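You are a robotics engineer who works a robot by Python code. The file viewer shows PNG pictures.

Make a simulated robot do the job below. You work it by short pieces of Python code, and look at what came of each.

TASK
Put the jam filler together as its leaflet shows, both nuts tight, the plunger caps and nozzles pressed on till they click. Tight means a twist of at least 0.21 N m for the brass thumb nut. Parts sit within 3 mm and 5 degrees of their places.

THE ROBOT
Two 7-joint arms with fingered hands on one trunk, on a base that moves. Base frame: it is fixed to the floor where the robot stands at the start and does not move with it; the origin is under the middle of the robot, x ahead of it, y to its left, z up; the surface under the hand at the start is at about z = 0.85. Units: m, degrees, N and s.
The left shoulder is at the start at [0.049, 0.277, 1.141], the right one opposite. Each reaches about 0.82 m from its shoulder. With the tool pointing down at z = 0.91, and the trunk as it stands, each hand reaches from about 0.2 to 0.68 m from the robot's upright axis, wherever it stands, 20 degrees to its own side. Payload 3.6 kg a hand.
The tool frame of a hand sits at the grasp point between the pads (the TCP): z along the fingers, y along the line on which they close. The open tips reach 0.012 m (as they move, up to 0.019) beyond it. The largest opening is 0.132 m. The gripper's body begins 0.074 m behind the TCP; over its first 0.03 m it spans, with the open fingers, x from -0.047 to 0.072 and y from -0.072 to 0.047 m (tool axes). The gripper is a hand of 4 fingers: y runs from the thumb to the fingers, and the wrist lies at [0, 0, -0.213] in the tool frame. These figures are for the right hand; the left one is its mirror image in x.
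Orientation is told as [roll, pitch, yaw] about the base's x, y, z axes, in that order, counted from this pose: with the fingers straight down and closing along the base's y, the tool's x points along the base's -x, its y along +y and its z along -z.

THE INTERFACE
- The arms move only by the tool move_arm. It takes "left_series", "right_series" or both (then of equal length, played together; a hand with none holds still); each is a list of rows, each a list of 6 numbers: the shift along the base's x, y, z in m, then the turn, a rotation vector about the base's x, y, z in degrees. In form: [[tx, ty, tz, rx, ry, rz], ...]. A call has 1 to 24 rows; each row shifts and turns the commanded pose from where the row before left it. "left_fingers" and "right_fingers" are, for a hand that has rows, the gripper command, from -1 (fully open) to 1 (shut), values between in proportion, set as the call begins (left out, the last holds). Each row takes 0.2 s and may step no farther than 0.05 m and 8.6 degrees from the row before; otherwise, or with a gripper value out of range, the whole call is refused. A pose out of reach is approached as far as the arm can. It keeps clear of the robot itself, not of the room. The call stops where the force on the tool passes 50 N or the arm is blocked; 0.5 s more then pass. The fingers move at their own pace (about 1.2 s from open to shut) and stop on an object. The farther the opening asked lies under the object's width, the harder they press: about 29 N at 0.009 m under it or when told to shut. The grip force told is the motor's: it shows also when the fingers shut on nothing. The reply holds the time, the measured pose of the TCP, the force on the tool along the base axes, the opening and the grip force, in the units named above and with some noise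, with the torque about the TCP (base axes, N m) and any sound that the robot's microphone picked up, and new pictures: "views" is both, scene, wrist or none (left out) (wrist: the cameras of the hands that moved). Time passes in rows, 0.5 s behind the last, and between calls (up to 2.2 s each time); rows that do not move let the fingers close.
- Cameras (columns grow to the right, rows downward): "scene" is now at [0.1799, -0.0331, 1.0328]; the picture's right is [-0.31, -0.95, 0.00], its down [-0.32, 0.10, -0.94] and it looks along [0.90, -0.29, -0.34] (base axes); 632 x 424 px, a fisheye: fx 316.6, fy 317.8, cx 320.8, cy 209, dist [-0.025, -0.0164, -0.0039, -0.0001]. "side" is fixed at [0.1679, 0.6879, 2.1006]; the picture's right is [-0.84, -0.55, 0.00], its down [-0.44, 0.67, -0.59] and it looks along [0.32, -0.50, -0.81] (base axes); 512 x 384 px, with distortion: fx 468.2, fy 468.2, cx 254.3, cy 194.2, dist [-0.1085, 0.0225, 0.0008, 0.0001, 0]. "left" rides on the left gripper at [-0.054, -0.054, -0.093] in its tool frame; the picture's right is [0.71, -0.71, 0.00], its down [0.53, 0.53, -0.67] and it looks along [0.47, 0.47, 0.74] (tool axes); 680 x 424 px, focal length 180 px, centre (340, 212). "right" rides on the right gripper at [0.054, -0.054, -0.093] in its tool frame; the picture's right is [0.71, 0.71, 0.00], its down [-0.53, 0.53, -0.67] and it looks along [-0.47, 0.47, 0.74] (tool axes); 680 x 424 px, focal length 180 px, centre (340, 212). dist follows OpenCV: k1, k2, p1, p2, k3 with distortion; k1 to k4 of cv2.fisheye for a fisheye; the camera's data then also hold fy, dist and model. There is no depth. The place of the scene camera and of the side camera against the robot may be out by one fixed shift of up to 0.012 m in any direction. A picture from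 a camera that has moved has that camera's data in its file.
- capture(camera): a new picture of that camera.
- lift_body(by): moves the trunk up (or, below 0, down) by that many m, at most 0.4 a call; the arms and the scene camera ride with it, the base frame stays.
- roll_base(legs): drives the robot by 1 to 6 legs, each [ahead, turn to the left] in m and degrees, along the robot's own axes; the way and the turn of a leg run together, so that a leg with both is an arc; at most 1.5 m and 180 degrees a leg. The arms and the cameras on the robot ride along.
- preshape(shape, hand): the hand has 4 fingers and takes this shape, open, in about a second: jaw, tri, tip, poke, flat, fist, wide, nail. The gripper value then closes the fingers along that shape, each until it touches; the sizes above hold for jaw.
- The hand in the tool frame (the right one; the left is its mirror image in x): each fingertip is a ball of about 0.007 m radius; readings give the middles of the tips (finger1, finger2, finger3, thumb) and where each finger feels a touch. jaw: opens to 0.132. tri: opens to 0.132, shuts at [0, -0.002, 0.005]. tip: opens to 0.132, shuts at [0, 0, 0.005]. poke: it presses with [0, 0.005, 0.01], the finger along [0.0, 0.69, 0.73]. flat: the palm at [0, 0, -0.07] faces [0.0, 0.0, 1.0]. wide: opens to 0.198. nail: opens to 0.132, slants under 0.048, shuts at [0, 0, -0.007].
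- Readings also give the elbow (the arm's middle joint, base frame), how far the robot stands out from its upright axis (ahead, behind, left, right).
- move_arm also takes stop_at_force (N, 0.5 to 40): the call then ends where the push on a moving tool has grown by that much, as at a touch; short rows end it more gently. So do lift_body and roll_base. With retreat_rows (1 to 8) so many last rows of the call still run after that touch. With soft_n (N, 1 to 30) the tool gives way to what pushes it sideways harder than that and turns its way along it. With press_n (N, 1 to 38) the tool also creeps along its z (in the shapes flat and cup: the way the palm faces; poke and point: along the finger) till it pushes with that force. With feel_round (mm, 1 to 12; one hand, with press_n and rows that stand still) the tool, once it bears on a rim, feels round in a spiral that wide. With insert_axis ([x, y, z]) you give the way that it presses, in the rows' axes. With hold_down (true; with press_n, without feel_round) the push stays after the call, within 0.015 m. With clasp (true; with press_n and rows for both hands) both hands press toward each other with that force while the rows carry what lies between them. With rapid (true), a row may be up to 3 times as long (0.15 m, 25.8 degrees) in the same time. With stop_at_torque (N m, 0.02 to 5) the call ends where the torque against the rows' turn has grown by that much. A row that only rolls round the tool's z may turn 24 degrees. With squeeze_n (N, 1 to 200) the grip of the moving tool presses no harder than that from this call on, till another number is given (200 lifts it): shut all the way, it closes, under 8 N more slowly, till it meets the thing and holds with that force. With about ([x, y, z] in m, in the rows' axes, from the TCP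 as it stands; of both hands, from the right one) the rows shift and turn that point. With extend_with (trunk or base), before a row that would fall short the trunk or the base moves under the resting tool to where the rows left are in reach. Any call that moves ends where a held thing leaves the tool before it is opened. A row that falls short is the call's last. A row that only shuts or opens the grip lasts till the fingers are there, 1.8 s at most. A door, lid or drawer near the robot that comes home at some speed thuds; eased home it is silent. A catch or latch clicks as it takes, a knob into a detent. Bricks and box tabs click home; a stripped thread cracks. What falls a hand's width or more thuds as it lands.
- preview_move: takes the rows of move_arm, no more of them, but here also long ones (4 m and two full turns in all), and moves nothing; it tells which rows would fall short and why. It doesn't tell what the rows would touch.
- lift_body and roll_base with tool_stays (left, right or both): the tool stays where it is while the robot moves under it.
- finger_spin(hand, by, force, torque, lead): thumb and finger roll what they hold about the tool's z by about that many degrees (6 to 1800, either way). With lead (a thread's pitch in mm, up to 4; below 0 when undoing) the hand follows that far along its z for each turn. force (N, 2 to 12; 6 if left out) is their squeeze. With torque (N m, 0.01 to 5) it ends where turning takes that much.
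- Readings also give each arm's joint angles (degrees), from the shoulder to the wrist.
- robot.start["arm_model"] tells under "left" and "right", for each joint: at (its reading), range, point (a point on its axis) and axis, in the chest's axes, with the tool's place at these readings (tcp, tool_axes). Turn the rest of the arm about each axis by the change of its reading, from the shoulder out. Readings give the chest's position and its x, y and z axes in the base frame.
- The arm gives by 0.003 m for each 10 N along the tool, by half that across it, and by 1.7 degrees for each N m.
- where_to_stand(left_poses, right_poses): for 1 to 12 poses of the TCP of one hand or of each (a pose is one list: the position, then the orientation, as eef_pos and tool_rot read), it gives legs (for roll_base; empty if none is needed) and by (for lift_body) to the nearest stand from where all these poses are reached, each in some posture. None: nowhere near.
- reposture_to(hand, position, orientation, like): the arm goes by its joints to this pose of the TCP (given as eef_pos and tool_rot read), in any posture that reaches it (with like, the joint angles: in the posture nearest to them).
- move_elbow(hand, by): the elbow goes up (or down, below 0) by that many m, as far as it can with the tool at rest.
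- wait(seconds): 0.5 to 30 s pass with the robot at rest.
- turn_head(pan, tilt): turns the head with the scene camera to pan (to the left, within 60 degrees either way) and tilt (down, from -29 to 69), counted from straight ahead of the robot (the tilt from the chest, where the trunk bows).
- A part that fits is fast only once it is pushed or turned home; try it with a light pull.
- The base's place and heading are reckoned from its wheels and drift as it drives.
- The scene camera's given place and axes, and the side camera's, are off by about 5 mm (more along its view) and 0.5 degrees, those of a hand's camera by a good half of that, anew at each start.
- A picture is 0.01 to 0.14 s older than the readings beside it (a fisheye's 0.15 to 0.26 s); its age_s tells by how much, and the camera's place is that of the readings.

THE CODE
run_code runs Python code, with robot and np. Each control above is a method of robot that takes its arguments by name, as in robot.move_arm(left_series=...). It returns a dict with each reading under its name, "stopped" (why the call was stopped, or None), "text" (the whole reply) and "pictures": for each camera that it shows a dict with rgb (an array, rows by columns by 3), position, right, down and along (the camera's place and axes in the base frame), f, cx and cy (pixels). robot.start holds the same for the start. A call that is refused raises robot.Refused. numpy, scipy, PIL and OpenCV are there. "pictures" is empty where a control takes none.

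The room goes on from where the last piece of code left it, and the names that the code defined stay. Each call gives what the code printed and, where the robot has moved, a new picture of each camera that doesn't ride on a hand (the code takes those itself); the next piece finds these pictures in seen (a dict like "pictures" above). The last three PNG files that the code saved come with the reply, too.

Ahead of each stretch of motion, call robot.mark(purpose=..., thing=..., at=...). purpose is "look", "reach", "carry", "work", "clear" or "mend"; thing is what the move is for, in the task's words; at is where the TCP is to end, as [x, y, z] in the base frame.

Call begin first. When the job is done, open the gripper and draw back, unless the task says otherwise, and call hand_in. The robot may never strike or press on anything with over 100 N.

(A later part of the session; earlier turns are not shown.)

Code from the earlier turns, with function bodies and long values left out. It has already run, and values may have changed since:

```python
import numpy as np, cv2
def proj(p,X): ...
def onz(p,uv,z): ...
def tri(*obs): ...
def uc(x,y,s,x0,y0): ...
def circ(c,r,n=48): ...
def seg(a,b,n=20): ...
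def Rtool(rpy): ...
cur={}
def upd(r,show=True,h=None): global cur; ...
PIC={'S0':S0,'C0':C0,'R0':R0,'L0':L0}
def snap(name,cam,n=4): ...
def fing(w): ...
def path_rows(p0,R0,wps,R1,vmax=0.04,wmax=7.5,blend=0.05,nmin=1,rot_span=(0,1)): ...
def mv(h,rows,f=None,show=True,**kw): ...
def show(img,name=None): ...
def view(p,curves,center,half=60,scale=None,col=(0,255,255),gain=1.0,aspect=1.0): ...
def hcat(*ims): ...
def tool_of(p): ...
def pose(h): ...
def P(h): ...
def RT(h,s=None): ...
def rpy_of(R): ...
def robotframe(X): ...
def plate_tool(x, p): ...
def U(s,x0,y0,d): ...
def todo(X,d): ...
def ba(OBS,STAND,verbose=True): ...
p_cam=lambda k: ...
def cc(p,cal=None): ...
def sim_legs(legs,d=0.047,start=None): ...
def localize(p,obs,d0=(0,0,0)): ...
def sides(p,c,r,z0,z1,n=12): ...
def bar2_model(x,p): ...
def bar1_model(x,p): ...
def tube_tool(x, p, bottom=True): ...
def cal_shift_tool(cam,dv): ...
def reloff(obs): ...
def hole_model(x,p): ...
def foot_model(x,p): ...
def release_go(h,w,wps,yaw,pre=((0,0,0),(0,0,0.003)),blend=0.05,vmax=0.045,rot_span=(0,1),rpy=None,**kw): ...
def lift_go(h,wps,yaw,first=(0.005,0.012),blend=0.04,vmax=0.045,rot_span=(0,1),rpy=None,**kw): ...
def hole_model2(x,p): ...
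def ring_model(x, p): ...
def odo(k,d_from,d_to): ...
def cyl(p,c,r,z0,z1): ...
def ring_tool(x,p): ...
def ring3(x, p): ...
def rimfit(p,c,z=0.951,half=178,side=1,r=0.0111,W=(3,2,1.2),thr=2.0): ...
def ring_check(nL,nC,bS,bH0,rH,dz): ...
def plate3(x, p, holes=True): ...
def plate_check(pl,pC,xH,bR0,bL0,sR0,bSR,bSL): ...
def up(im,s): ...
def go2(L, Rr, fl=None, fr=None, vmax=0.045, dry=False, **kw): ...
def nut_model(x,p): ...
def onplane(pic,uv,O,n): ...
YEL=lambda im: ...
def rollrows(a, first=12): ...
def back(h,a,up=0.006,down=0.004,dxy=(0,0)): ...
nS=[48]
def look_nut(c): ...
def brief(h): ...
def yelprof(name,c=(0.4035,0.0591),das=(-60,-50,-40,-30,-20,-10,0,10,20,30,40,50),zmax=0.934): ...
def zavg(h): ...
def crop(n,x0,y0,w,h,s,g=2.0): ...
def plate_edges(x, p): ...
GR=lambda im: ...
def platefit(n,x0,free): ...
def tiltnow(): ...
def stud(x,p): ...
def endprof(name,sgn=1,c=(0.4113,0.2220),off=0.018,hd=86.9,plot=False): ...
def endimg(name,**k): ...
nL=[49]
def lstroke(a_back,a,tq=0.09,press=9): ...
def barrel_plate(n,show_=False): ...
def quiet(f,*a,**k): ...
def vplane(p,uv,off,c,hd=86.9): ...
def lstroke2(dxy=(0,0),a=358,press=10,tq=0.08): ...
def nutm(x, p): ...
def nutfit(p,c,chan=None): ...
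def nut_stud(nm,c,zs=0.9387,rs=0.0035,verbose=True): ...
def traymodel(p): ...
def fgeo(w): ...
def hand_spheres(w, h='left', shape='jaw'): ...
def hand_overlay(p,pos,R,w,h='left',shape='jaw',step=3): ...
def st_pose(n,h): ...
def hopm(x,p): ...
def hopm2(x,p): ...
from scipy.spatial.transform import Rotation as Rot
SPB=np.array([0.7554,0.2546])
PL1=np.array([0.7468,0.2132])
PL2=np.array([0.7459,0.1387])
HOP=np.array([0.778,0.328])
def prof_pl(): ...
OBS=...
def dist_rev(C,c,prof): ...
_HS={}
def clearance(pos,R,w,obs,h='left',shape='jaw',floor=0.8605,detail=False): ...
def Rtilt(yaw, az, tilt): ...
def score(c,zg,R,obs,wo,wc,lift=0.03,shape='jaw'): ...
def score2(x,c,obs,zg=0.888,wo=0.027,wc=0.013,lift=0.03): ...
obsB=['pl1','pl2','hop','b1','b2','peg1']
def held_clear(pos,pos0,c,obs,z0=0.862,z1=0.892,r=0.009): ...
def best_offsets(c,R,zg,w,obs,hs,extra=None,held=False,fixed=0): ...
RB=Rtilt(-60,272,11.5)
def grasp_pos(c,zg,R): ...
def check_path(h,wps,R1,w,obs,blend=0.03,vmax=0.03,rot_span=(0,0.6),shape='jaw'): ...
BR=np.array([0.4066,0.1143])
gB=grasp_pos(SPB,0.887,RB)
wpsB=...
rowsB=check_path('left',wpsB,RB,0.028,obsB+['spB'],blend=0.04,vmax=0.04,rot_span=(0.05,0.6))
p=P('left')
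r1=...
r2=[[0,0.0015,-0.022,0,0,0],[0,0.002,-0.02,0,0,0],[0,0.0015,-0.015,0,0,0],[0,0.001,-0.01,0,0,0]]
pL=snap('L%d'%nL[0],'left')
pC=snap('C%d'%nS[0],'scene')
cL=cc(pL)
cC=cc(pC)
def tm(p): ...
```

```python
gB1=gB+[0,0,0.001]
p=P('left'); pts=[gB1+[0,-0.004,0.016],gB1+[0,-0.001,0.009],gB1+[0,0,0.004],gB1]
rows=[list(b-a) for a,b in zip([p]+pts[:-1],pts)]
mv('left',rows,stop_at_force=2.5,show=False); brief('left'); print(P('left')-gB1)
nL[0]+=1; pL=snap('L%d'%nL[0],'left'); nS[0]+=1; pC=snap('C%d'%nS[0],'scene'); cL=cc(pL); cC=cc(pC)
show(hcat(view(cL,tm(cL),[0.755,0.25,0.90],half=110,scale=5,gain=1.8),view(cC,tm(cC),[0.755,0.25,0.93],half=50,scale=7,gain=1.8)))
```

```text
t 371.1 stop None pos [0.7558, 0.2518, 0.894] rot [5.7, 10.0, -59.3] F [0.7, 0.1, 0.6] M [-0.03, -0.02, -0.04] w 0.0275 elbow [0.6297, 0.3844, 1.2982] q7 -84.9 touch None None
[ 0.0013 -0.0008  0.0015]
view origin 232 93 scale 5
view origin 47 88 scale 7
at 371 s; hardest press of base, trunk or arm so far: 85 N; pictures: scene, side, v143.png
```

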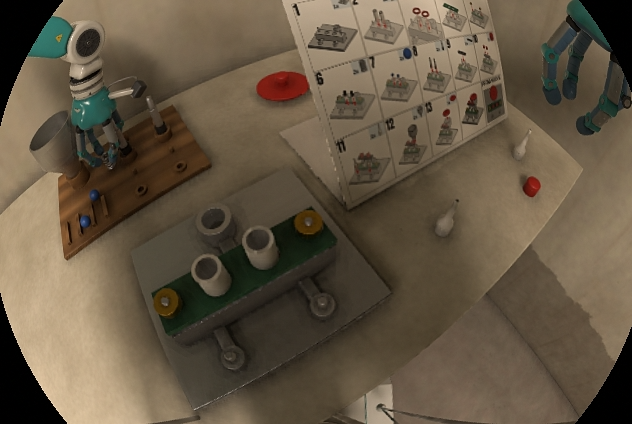

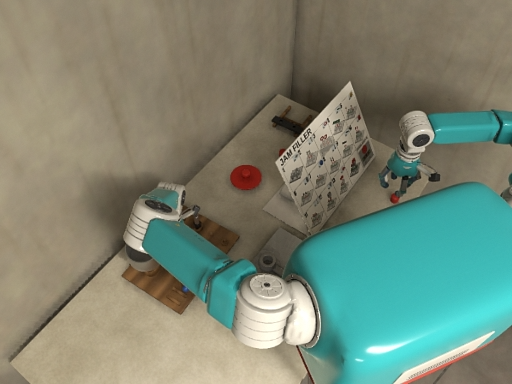

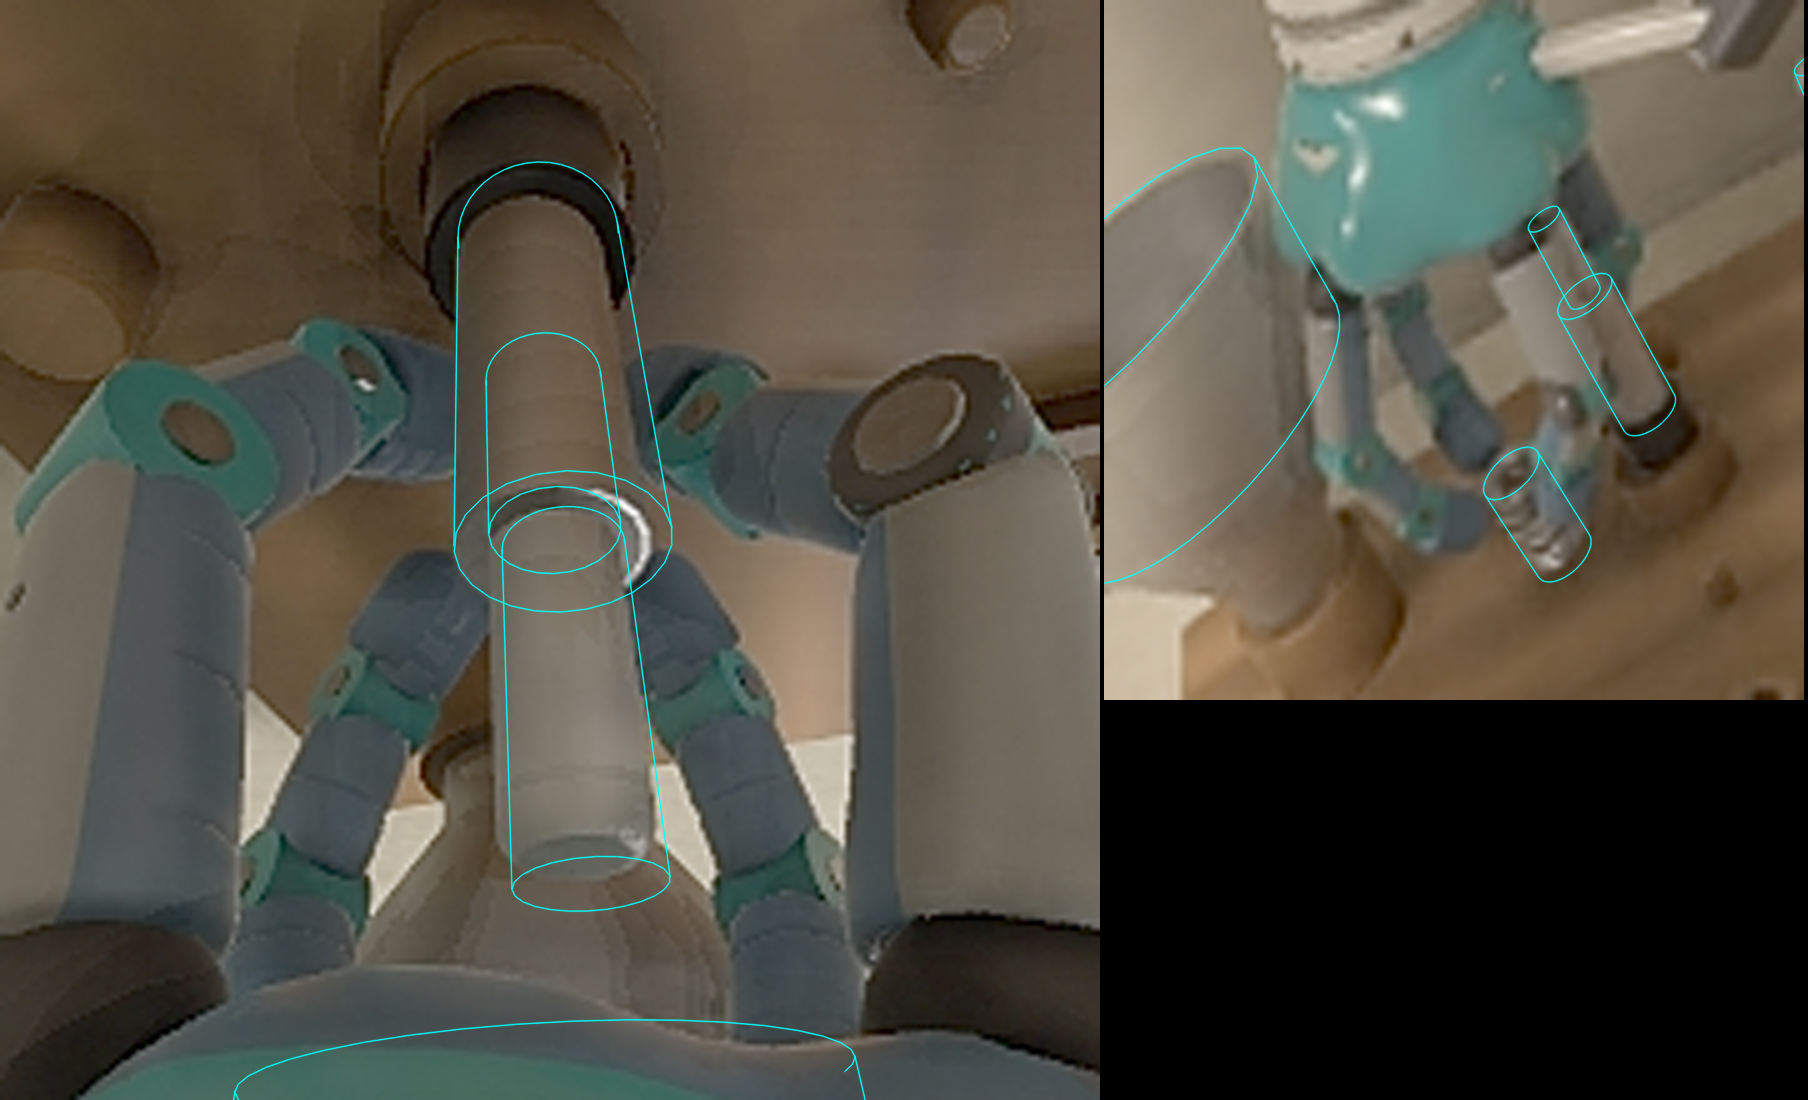

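```python
mv('left',[[-0.0004,0.0005,-0.0025,0,0,0]],stop_at_force=2.5,show=False); brief('left')
mv('left',[[0,0,0]]*4,f=1,squeeze_n=8)
nS[0]+=1; pC=snap('C%d'%nS[0],'scene'); cC=cc(pC)
show(view(cC,[],[0.755,0.25,0.91],half=35,scale=12,gain=1.8))
```

```text
t 371.6 stop None pos [0.7552, 0.2516, 0.891] rot [5.6, 10.1, -59.3] F [-1.0, 0.5, -0.7] M [0.01, 0.02, 0.04] w 0.0275 elbow [0.6264, 0.3833, 1.2939] q7 -84.9 touch None None
t=373.0 stopped=None left pos=[0.7553, 0.2515, 0.8912] rot=[5.6, 10.0, -59.3] F=[-0.5, -1.1, 0.4] M=[-0.02, 0.03, 0.02] w=0.0144 grip=8.1 elbow=[0.6264, 0.3833, 1.2939] q=[70.2, 41.6, -112.1, 57.4, -77.1, 56.4, -84.9]
    left_mean force: [0.09, 0.19, 0.19]
    left_fingertips: [[-0.013, 0.0, 0.0046], [0.0002, 0.0137, 0.005], [0.0131, 0.0003, 0.0045], [0.0004, -0.013, 0.0046]]
    left_touch: [[-0.0095, -0.0004, 0.0049], [-0.0008, 0.0099, 0.005], [0.0092, -0.0002, 0.0048], [0.0003, -0.0091, 0.005]]
    left joints allow a turn about the tool's z of: [80.0, -270.0]
    hardest press of base, trunk or arm so far: 85 N
    stops so far: 3
view origin 67 111 scale 12
at 373 s; hardest press of base, trunk or arm so far: 85 N; pictures: scene, side, v144.png
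```

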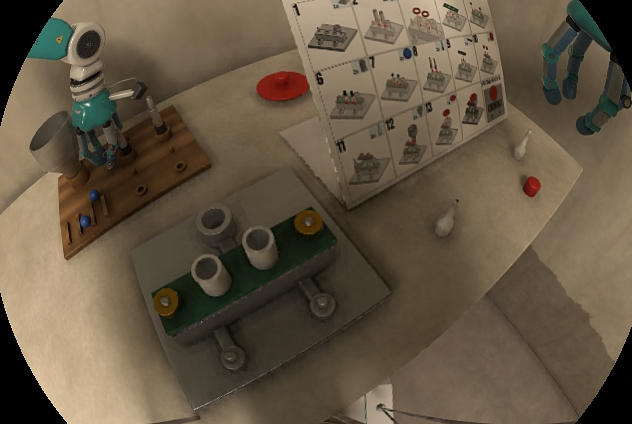

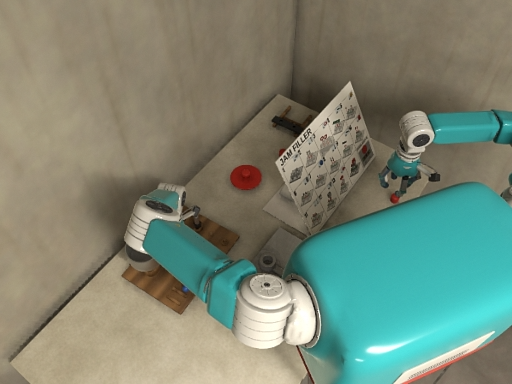

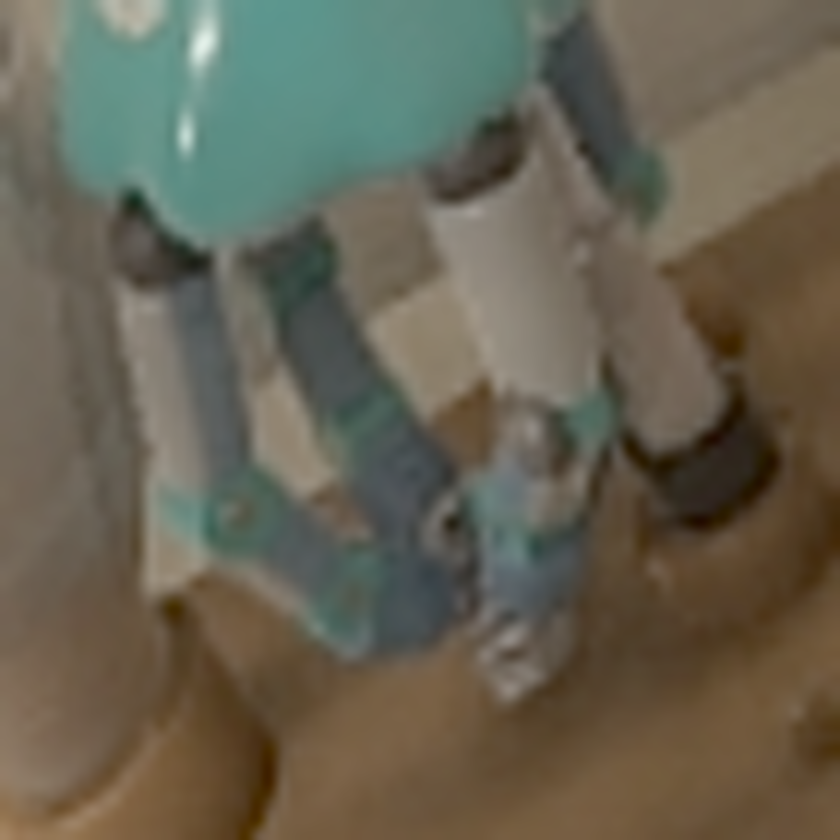

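```python
BR=np.array([0.405,0.1148]); BL_=np.array([0.408,0.170]); del OBS['spB']
robot.mark(purpose='carry',thing='second spring into the left barrel',at=[*BL_,0.97])
p=(P('left')+np.array(cur['left_eef_pos']))/2
pre=[[0,0,0.005,0,0,0],[0,-0.002,0.012,0,0,0],[-0.0005,-0.003,0.018,0,0,0],[-0.001,-0.002,0.025,0,0,0],[-0.003,-0.001,0.028,0,0,0]]
p1=p+np.sum(pre,0)[:3]
rows=pre+path_rows(p1,RT('left'),[[p1[0]-0.012,p1[1]-0.003,1.012],[0.60,0.21,1.025],[*BL_,1.015],[*BL_,0.992]],Rtool([0,0,-48]),0.045,8.2,0.035,1,(0.2,0.9))
pp=p.copy(); R=RT('left'); cl=[]
for r in rows[:10]:
    pp=pp+r[:3]; R=Rot.from_rotvec(np.radians(r[3:])).as_matrix()@R
    cl.append((round(clearance(pp,R,0.013,obsB)*1000,1),round(held_clear(pp,p,SPB+[0,0.002],['pl1','hop'])*1000,1)))
t=robot.preview_move(left_series=rows)['text']; print(len(rows),[tuple(map(float,c)) for c in cl],t)
def look2(c,z,half=42,scale=11,m=None):
    global pL,pC,cL,cC
    nL[0]+=1; pL=snap('L%d'%nL[0],'left'); nS[0]+=1; pC=snap('C%d'%nS[0],'scene'); cL=cc(pL); cC=cc(pC)
    mm=m or (lambda q:[])
    show(hcat(view(cL,mm(cL),[c[0],c[1],z],half=half,scale=scale,gain=1.8),view(cC,mm(cC),[c[0],c[1],z+0.004],half=half,scale=scale,gain=1.8)))
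if 'every row' in t and np.min(cl[1:])>3:
    mv('left',rows); p=P('left'); print(p)
    look2(BL_,0.968,m=lambda q:cyl(q,p[:2],0.009,p[2]-0.031,p[2])+[circ([*BL_,0.951],0.011)])
    show(view(cL,[],[*BR,0.92],half=40,scale=11,gain=2.5))
```

```text
16 [(6.9, 20.2), (6.8, 19.6), (7.1, 22.2), (8.8, 20.1), (12.6, 22.1), (15.7, 23.0), (32.0, 35.3), (60.0, 62.9), (93.6, 99.1), (129.2, 138.4)] every row is in reach
left fingertips at the last pose, as now bent (base frame): [[0.416, 0.161, 0.987], [0.418, 0.18, 0.987], [0.399, 0.18, 0.987], [0.398, 0.162, 0.987]]
t=376.7 stopped=None left pos=[0.4069, 0.169, 0.9921] rot=[0.3, 0.1, -48.1] F=[0.8, -0.7, 0.5] M=[-0.01, -0.03, -0.02] w=0.0145 grip=8.0 elbow=[0.6061, 0.297, 1.3718] q=[88.0, 30.7, -112.2, 124.9, -113.1, 57.5, 15.9]
    left_fingertips: [[-0.013, 0.0, 0.0046], [0.0002, 0.0137, 0.005], [0.0131, 0.0003, 0.0045], [0.0004, -0.013, 0.0046]]
    left_touch: [[-0.0089, -0.0001, 0.0051], [-0.0004, 0.0104, 0.005], [0.0092, 0.0003, 0.0055], [-0.0004, -0.0085, 0.0051]]
    left joints allow a turn about the tool's z of: [170.0, -190.0]
    hardest press of base, trunk or arm so far: 85 N
    stops so far: 3
[0.4076 0.1708 0.992 ]
view origin 297 137 scale 11
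view origin 156 221 scale 11
view origin 300 41 scale 11
at 377 s; hardest press of base, trunk or arm so far: 85 N; pictures: scene, side, v145.png, v146.png
```

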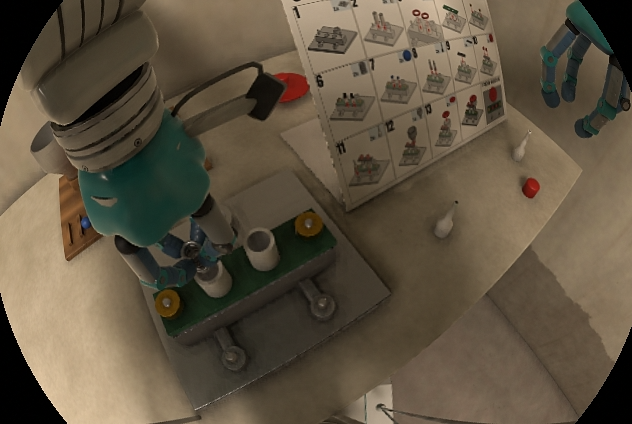

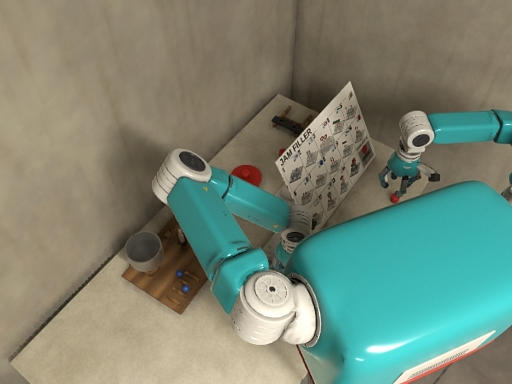

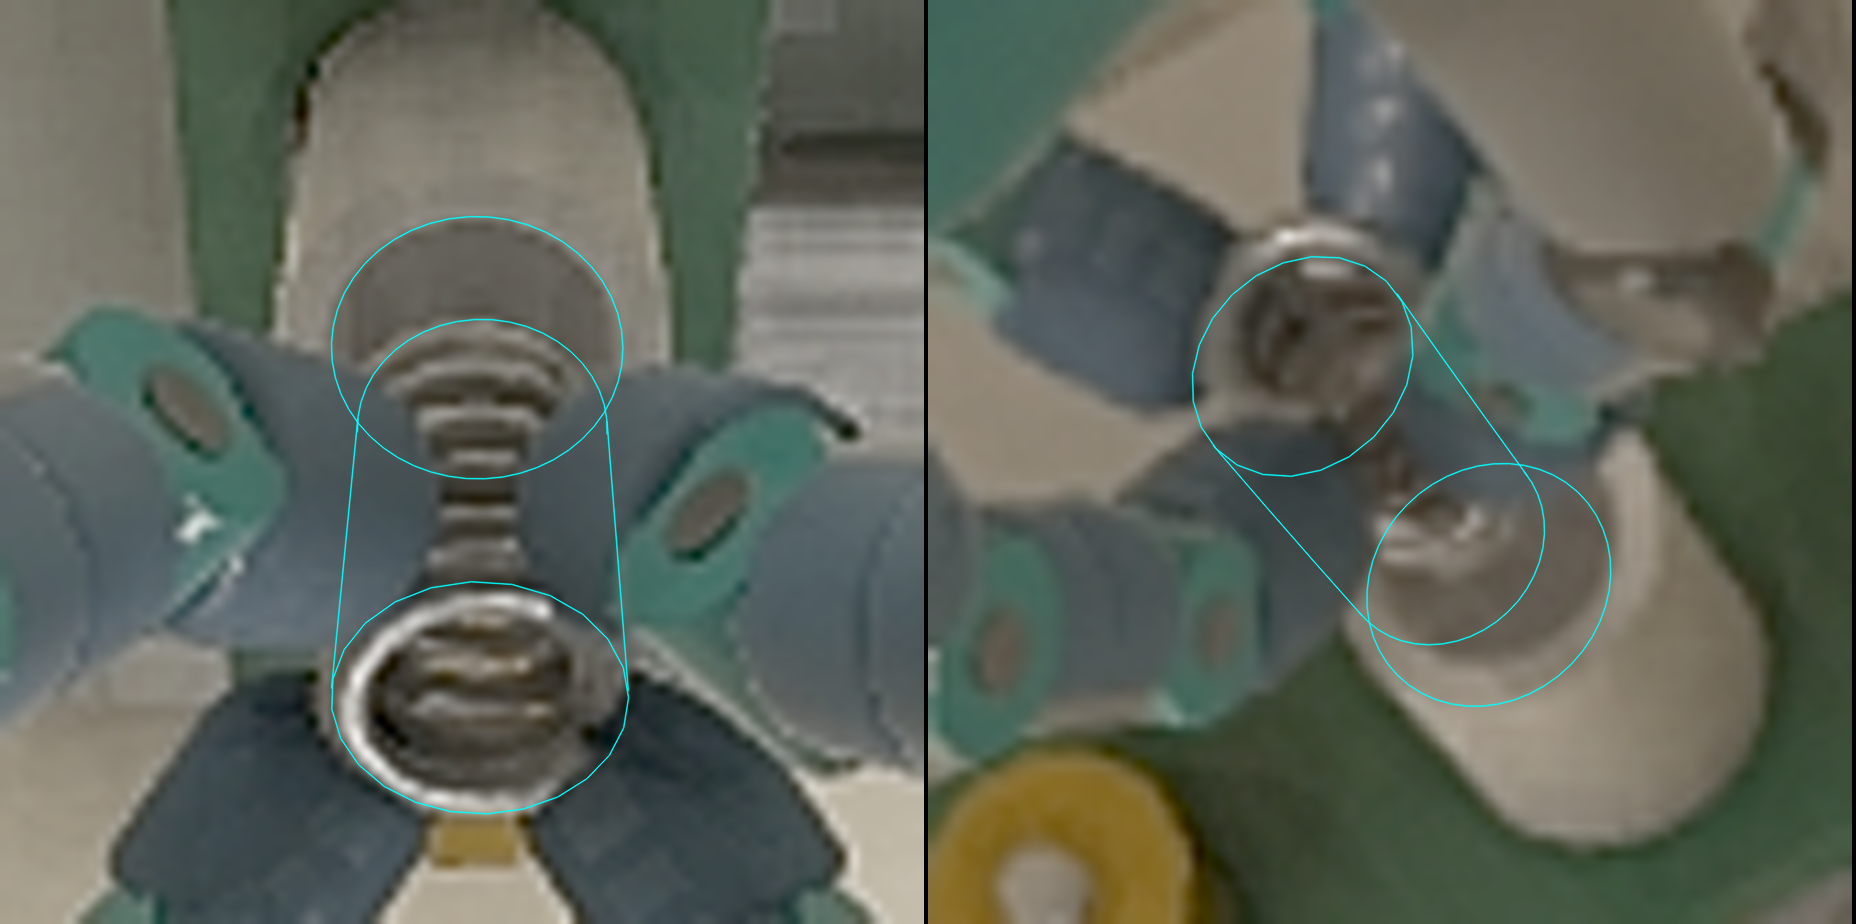

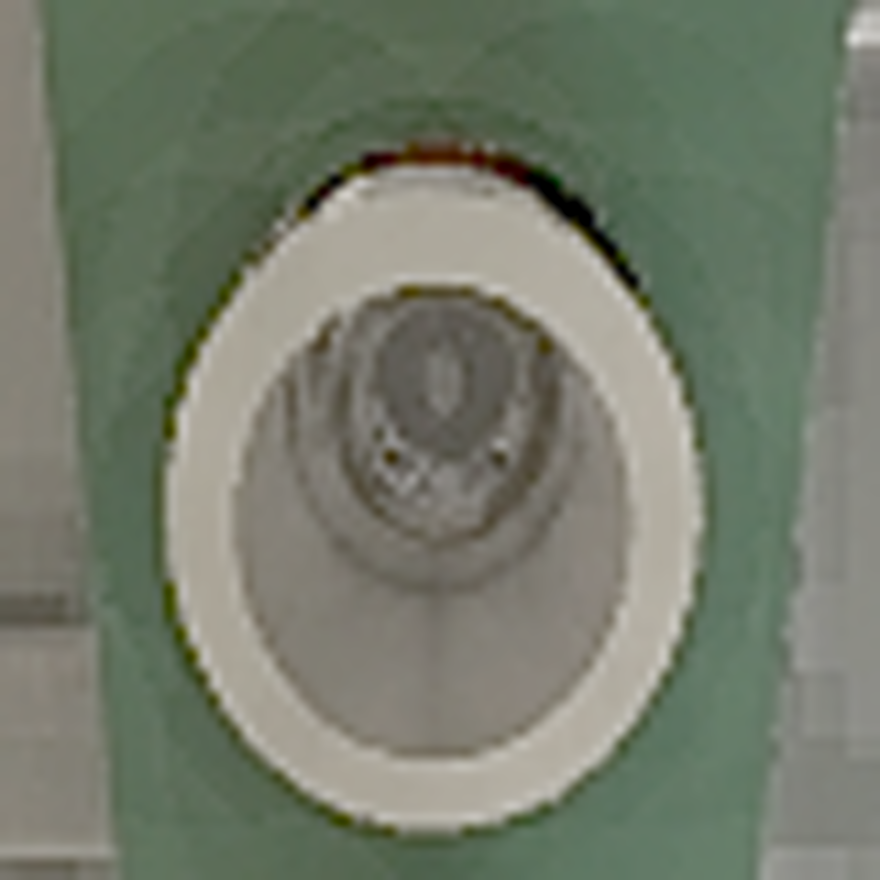

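```python
mv('left',[[0.0002,0.0004,-0.0046,0,0,0]]+[[0,0,-0.0047,0,0,0]]*4,stop_at_force=2.5,show=False); brief('left')
if not cur['stopped']:
    robot.mark(purpose='clear',thing='second spring',at=[*BL_,0.969])
    mv('left',[[0,0,0]]*2,f=fing(0.030),show=False); brief('left')
look2(BL_,0.958,scale=8)
ims=[]
for n,h,s in (('L42',30,10),('C37',26,11.5),('C75',26,11.5),('R27',26,11.5)):
    ims.append(view(cc(PIC[n]),[],[0.675,0.315,0.868],half=h,scale=s,gain=1.7,aspect=0.75))
show(hcat(*ims))
```

```text
t 378.1 stop None pos [0.407, 0.1711, 0.9685] rot [0.3, 0.2, -48.2] F [0.3, 0.1, 0.0] M [-0.01, -0.04, 0.03] w 0.0145 elbow [0.6046, 0.2943, 1.3529] q7 15.9 touch [[-0.0094, -0.0002, 0.0048], [0.0002, 0.0099, 0.0052], [0.0082, -0.0004, 0.0053], [-0.0005, -0.0084, 0.0054]] None
t 379.5 stop None pos [0.4068, 0.1707, 0.9687] rot [0.3, 0.2, -48.1] F [-0.2, 0.8, -0.4] M [0.02, 0.04, 0.0] w 0.0299 elbow [0.6046, 0.2943, 1.3529] q7 15.9 touch None None
view origin 297 148 scale 8
view origin 160 226 scale 8
view origin 176 182 scale 10
view origin 43 151 scale 11.5
view origin 71 184 scale 11.5
view origin 507 230 scale 11.5
at 380 s; hardest press of base, trunk or arm so far: 85 N; pictures: scene, side, v147.png, v148.png
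```

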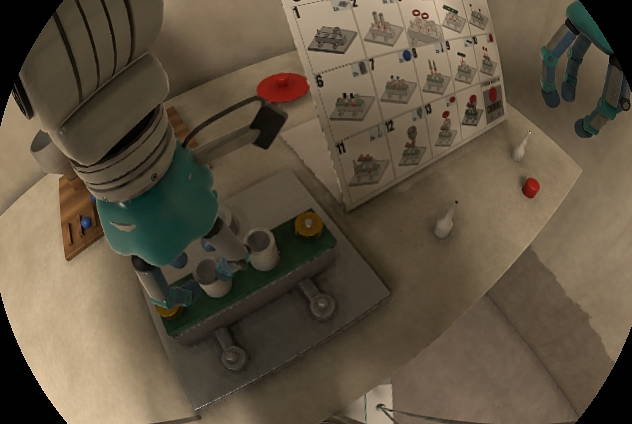

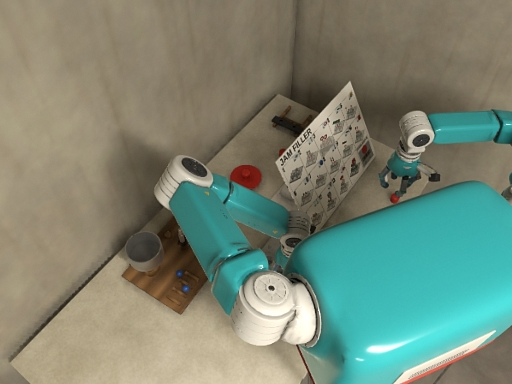

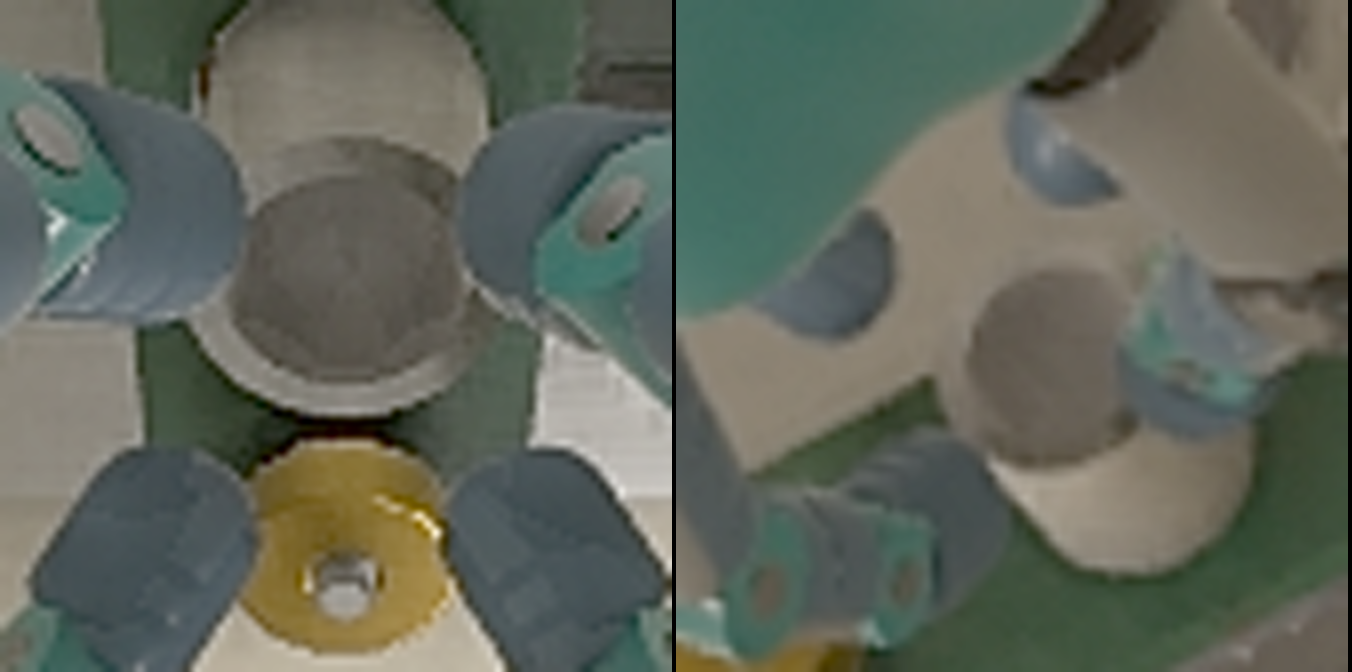

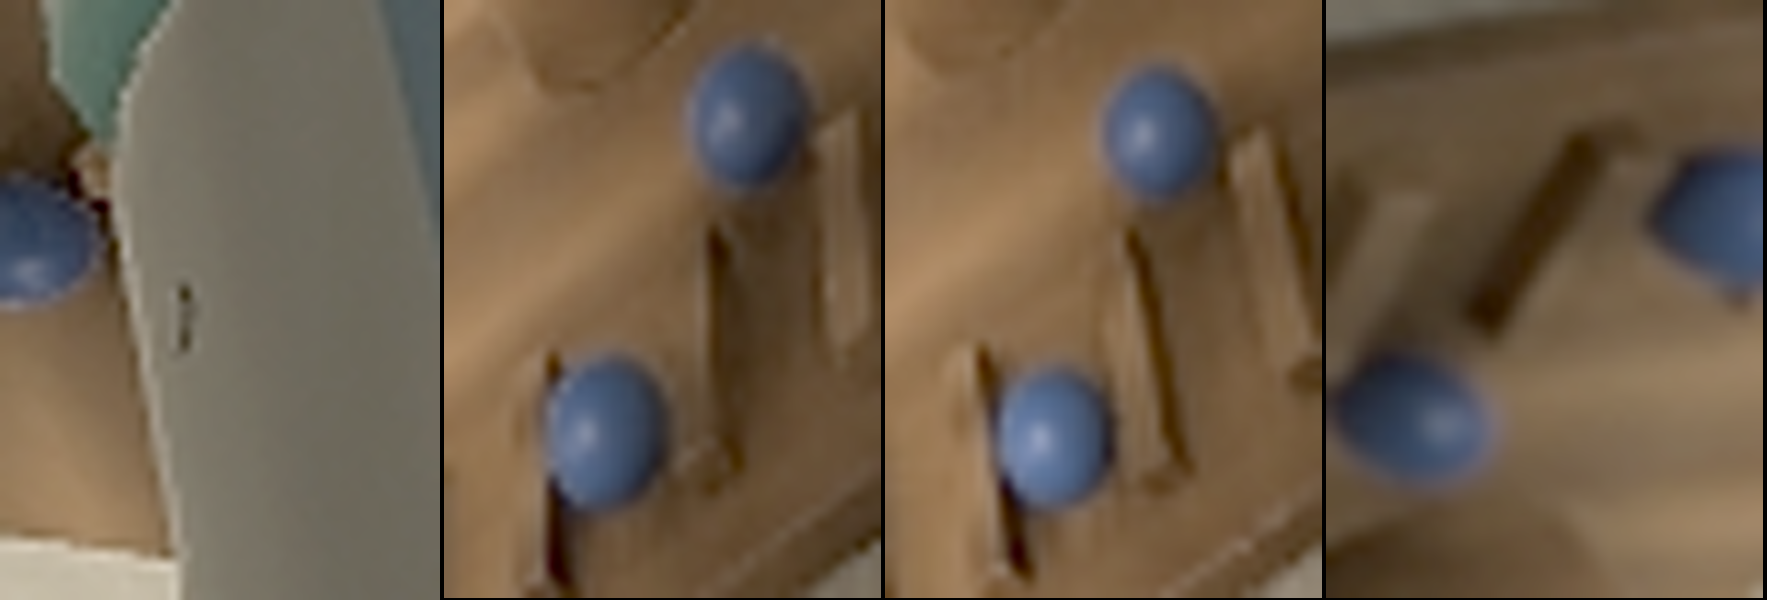

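```python
c37=cc(PIC['C37']); c75=cc(PIC['C75']); r27=cc(PIC['R27'])
print('ball1',tri((c75,uc(1160-885,133,11.5,71,184)),(c37,uc(750-444,118,11.5,43,151)),(r27,uc(1412-1326,416,11.5,507,230))))
print('ball2',tri((c75,uc(1055-885,437,11.5,71,184)),(c37,uc(607-444,433,11.5,43,151))))
for nm,a,b in (('r1 far',(365,140),(838-444,122)),('r1 near',(418,352),(845-444,335)),('r2 far',(228,238),(695-444,228)),('r2 near',(277,452),(702-444,445)),('r3 far',(80,352),(535-444,358)),('r3 near',(115,560),(535-444,575))):
    print(nm,np.round(onz(c75,uc(*a,11.5,71,184),0.868),4),np.round(onz(c37,uc(*b,11.5,43,151),0.868),4))
for n in ['L3','L4','L5','L8','L12','L13','L18','L19','L21','L22','L25','L26','L28','L29','L30','L31']:
    p=cc(PIC[n]); print(n,np.round(p['position'],2),np.round(proj(p,np.array([[0.675,0.315,0.868]]))[0]))
```

```text
ball1 (array([0.6966, 0.2984, 0.8724]), [0.0014, 0.001, 0.0022])
ball2 (array([0.6585, 0.3283, 0.8689]), [0.0002, 0.0002])
r1 far [0.6903 0.2847 0.868 ] [0.6892 0.2845 0.868 ]
r1 near [0.6433 0.2835 0.868 ] [0.6432 0.2858 0.868 ]
r2 far [0.6899 0.3124 0.868 ] [0.6895 0.3114 0.868 ]
r2 near [0.643  0.3105 0.868 ] [0.6428 0.3113 0.868 ]
r3 far [0.6886 0.3439 0.868 ] [0.6889 0.3435 0.868 ]
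r3 near [0.6446 0.3429 0.868 ] [0.6435 0.3433 0.868 ]
L3 [0.74 0.37 1.47] [377.  32.]
L4 [0.7  0.22 1.37] [343. 103.]
L5 [0.81 0.06 1.09] [412. 232.]
L8 [0.41 0.04 1.09] [204. 239.]
L12 [0.81 0.14 1.03] [442. 228.]
L13 [0.41 0.09 1.09] [185. 221.]
L18 [0.7  0.12 0.97] [290. 278.]
L19 [0.7  0.12 0.97] [290. 277.]
L21 [0.64 0.12 0.99] [379. 262.]
L22 [0.64 0.12 0.95] [379. 292.]
L25 [0.4  0.04 1.06] [203. 260.]
L26 [0.4  0.04 1.05] [199. 262.]
L28 [0.63 0.21 0.99] [417. 198.]
L29 [0.63 0.21 0.95] [436. 232.]
L30 [0.63 0.21 0.97] [423. 215.]
L31 [0.4  0.09 1.05] [182. 240.]
at 380 s; hardest press of base, trunk or arm so far: 85 N; pictures: none, as the robot has not moved
```

```python
BALL1=np.array([0.6985,0.2985]); BALL2=np.array([0.657,0.3283]); ZB=0.8697
OBS['b1']=(BALL1,OBS['b1'][1]); OBS['b2']=(BALL2,OBS['b2'][1])
OBS['peg3']=(np.array([0.697,0.214]),[(0.0045,0.85),(0.0045,0.874),(0,0.874)]); OBS['hold1']=(np.array([0.648,0.216]),[(0.01,0.85),(0.01,0.867),(0,0.867)])
RAILS=[(np.array([0.666,y,0.864]),np.array([0.0235,0.003,0.004])) for y in (0.2845,0.3115,0.3435,0.3705)]
def rail_clear(pos,R,w,shape):
    k=(round(w,4),'left',shape)
    if k not in _HS: _HS[k]=hand_spheres(w,'left',shape)
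    S,lab=_HS[k]; C=S[:,:3]@R.T+pos
    return min((np.linalg.norm(np.maximum(np.abs(C-c)-h,0),axis=1)-S[:,3]).min() for c,h in RAILS)
def ball_eval(c,R,dz,shape,obs):
    pos=np.r_[c,ZB+dz]-0.005*R[:,2]
    tall=min(clearance(pos+[0,0,t],R,w,obs,shape=shape,floor=0.8) for t,w in ((0,0.03),(0.02,0.03),(0,0.014)))
    low=min(min(rail_clear(pos,R,w,shape),clearance(pos,R,w,[],shape=shape)) for w in (0.03,0.022,0.014))
    return round(tall*1000,1),round(low*1000,1)
o1=['pl1','pl2','hop','b2','peg3','hold1']
for shape in ('jaw','tip'):
  for tilt in (0,6,9,12):
    res=[]
    for az in ([180] if tilt==0 else range(150,271,15)):
        for yaw in range(-140,-39,5):
            R=Rtilt(yaw,az,tilt); dz=0.0005+0.02*np.sin(np.radians(tilt))
            a,b=ball_eval(BALL1,R,dz,shape,o1); res.append((min(a-3,b+0.5,1)+0.01*a,float(a),float(b),az,yaw,round(dz,4)))
    res.sort(reverse=True); print(shape,tilt,[r[1:] for r in res[:4]])
for yaw in (-100,-90,-80): print('ball2',yaw,ball_eval(BALL2,Rtool([0,0,yaw]),0.0005,'tip',['pl1','pl2','hop','peg3','hold1']))
```

```text
jaw 0 [(-2.6, -5.5, 180, -110, np.float64(0.0005)), (-2.7, -6.5, 180, -115, np.float64(0.0005)), (-3.0, -6.6, 180, -120, np.float64(0.0005)), (-4.9, -4.0, 180, -105, np.float64(0.0005))]
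jaw 6 [(1.9, -3.6, 225, -105, np.float64(0.0026)), (2.0, -3.8, 240, -105, np.float64(0.0026)), (1.6, -3.8, 255, -105, np.float64(0.0026)), (1.6, -3.8, 210, -105, np.float64(0.0026))]
jaw 9 [(1.1, -2.2, 240, -100, np.float64(0.0036)), (1.0, -2.1, 225, -100, np.float64(0.0036)), (0.8, -2.3, 255, -100, np.float64(0.0036)), (0.5, -2.2, 210, -100, np.float64(0.0036))]
jaw 12 [(3.0, -1.8, 225, -100, np.float64(0.0047)), (3.2, -2.1, 240, -100, np.float64(0.0047)), (2.3, -2.2, 210, -100, np.float64(0.0047)), (2.8, -2.3, 255, -100, np.float64(0.0047))]
tip 0 [(-2.6, -5.5, 180, -110, np.float64(0.0005)), (-2.7, -6.5, 180, -115, np.float64(0.0005)), (-4.9, -4.0, 180, -105, np.float64(0.0005)), (-4.9, -6.6, 180, -120, np.float64(0.0005))]
tip 6 [(1.0, -2.3, 270, -105, np.float64(0.0026)), (1.6, -2.7, 255, -105, np.float64(0.0026)), (2.0, -3.1, 240, -105, np.float64(0.0026)), (1.1, -3.1, 270, -110, np.float64(0.0026))]
tip 9 [(3.1, -1.2, 270, -105, np.float64(0.0036)), (2.0, -1.8, 270, -110, np.float64(0.0036)), (4.0, -1.9, 255, -105, np.float64(0.0036)), (1.1, -1.4, 240, -100, np.float64(0.0036))]
tip 12 [(5.1, -0.5, 270, -105, np.float64(0.0047)), (3.2, -1.1, 240, -100, np.float64(0.0047)), (2.8, -1.1, 255, -100, np.float64(0.0047)), (6.1, -1.2, 255, -105, np.float64(0.0047))]
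ball2 -100 (np.float64(10.8), np.float64(0.9))
ball2 -90 (np.float64(10.4), np.float64(0.9))
ball2 -80 (np.float64(18.5), np.float64(-0.1))
at 380 s; hardest press of base, trunk or arm so far: 85 N; pictures: none, as the robot has not moved
```

```python
def low_pose(c,R,shape='tip',rt=0.008):
    # height at which the lowest finger part meets tray or rails
    pos=np.r_[c,ZB]-0.005*R[:,2]
    for dz in np.arange(-0.003,0.012,0.0002):
        q=pos+[0,0,dz]
        if min(min(rail_clear(q,R,w,shape),clearance(q,R,w,[],shape=shape)) for w in (0.028,0.021,0.014))>=-(0.0088-rt): return dz,q
    return dz,q
res=[]
for tilt in (5,7,9,11):
    for az in range(195,286,15):
        for yaw in range(-110,-84,3):
            R=Rtilt(yaw,az,tilt); dz,q=low_pose(BALL1,R)
            tall=min(clearance(q+[0,0,t],R,w,o1,shape='tip',floor=0.8) for t,w in ((0,0.028),(0.012,0.028),(0,0.014)))
            res.append((round(dz*1000,1),round(float(tall)*1000,1),tilt,az,yaw))
for lim in (1,2,3,4,5): print(lim,[tuple(map(float,r)) for r in sorted([r for r in res if r[1]>=lim])[:4]])
```

```text
1 [(2.6, 1.4, 9.0, 255.0, -98.0), (2.6, 1.4, 11.0, 195.0, -95.0), (3.0, 2.4, 9.0, 270.0, -101.0), (3.2, 3.8, 11.0, 270.0, -101.0)]
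2 [(3.0, 2.4, 9.0, 270.0, -101.0), (3.2, 3.8, 11.0, 270.0, -101.0), (3.6, 2.3, 9.0, 240.0, -98.0), (3.6, 5.0, 11.0, 270.0, -104.0)]
3 [(3.2, 3.8, 11.0, 270.0, -101.0), (3.6, 5.0, 11.0, 270.0, -104.0), (3.8, 3.4, 9.0, 270.0, -104.0), (4.0, 3.3, 9.0, 255.0, -101.0)]
4 [(3.6, 5.0, 11.0, 270.0, -104.0), (4.0, 4.5, 11.0, 255.0, -101.0), (4.2, 4.5, 11.0, 270.0, -107.0), (4.8, 5.0, 9.0, 255.0, -104.0)]
5 [(3.6, 5.0, 11.0, 270.0, -104.0), (4.8, 5.0, 9.0, 255.0, -104.0), (4.8, 6.8, 11.0, 255.0, -104.0), (5.2, 5.4, 11.0, 240.0, -101.0)]
at 380 s; hardest press of base, trunk or arm so far: 85 N; pictures: none, as the robot has not moved
```

```python
R1=Rtilt(-98,255,10); g1=np.r_[BALL1,ZB]-0.005*R1[:,2]
robot.mark(purpose='reach',thing='first blue ball',at=list(g1))
upd(robot.preshape(shape='tip',hand='left'),False); brief('left')
p=P('left')
rows=check_path('left',[[p[0]+0.01,p[1]+0.005,1.005],[0.60,0.26,1.0],list(g1+[-0.03,-0.008,0.07]),list(g1+[-0.014,-0.003,0.03])],R1,0.034,o1+['b1'],blend=0.04,vmax=0.04,rot_span=(0.05,0.75),shape='tip')
t=robot.preview_move(left_series=rows)['text']; print(t)
if 'every row' in t:
    mv('left',rows,f=fing(0.030),show=False); brief('left'); print(P('left'),cur['left_fingertips'])
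    def sphc(p,c,r):
        d=np.array(c)-np.array(p['position']); D=np.linalg.norm(d); d/=D; a=np.cross(d,[0,0,1]); a/=np.linalg.norm(a); b=np.cross(d,a); t=np.linspace(0,2*np.pi,41)[:,None]
        return np.array(c)-d*r*r/D+r*np.sqrt(1-r*r/D/D)*(np.cos(t)*a+np.sin(t)*b)
    def box_top(c,h): 
        q=[c+h*np.array(s) for s in ((-1,-1,1),(1,-1,1),(1,1,1),(-1,1,1),(-1,-1,1))]; return np.vstack([seg(a,b,6) for a,b in zip(q[:-1],q[1:])])
    bm=lambda q:[sphc(q,[*BALL1,ZB],0.009),sphc(q,[*BALL2,ZB],0.009)]+[box_top(*r) for r in RAILS]
    nL[0]+=1; pL=snap('L%d'%nL[0],'left'); nS[0]+=1; pC=snap('C%d'%nS[0],'scene'); cL=cc(pL); cC=cc(pC); print(nL,nS)
    show(hcat(view(cL,bm(cL),[0.68,0.31,0.87],half=80,scale=7,gain=1.8),view(cC,bm(cC),[0.68,0.31,0.88],half=36,scale=10,gain=1.8)))
```

```text
t 380.4 stop None pos [0.4068, 0.1707, 0.9686] rot [0.3, 0.2, -48.1] F [0.3, -0.6, 0.4] M [-0.01, -0.02, 0.02] w 0.1312 elbow [0.6046, 0.2943, 1.3529] q7 15.9 touch None None
rows 12 min clearance 9.3 [np.float64(100.2), np.float64(105.9), np.float64(114.5), np.float64(123.0), np.float64(126.1), np.float64(129.1), np.float64(128.6), np.float64(128.1), np.float64(127.6), np.float64(127.1), np.float64(126.6), np.float64(126.2), np.float64(124.3), np.float64(108.3), np.float64(92.1), np.float64(76.2), np.float64(61.0), np.float64(47.0), np.float64(35.1), np.float64(23.3), np.float64(17.5), np.float64(11.8), np.float64(9.9), np.float64(9.3)]
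every row is in reach
left fingertips at the last pose, as now bent (base frame): [[0.671, 0.204, 0.893], [0.754, 0.286, 0.899], [0.696, 0.385, 0.926], [0.613, 0.306, 0.897]]
t 383.3 stop None pos [0.6836, 0.2949, 0.9037] rot [0.8, 9.7, -97.9] F [-0.5, 0.6, -0.4] M [0.03, 0.01, -0.05] w 0.0298 elbow [0.6431, 0.4292, 1.3458] q7 -97.2 touch None None
[0.6847 0.2953 0.9035] [[-0.093, 0.0004, -0.0064], [-0.0008, 0.0211, 0.0056], [0.0919, 0.0006, -0.0056], [0.0, -0.0221, 0.0048]]
[68] [85]
view origin 273 94 scale 7
view origin 53 168 scale 10
at 383 s; hardest press of base, trunk or arm so far: 85 N; pictures: scene, side, v149.png
```

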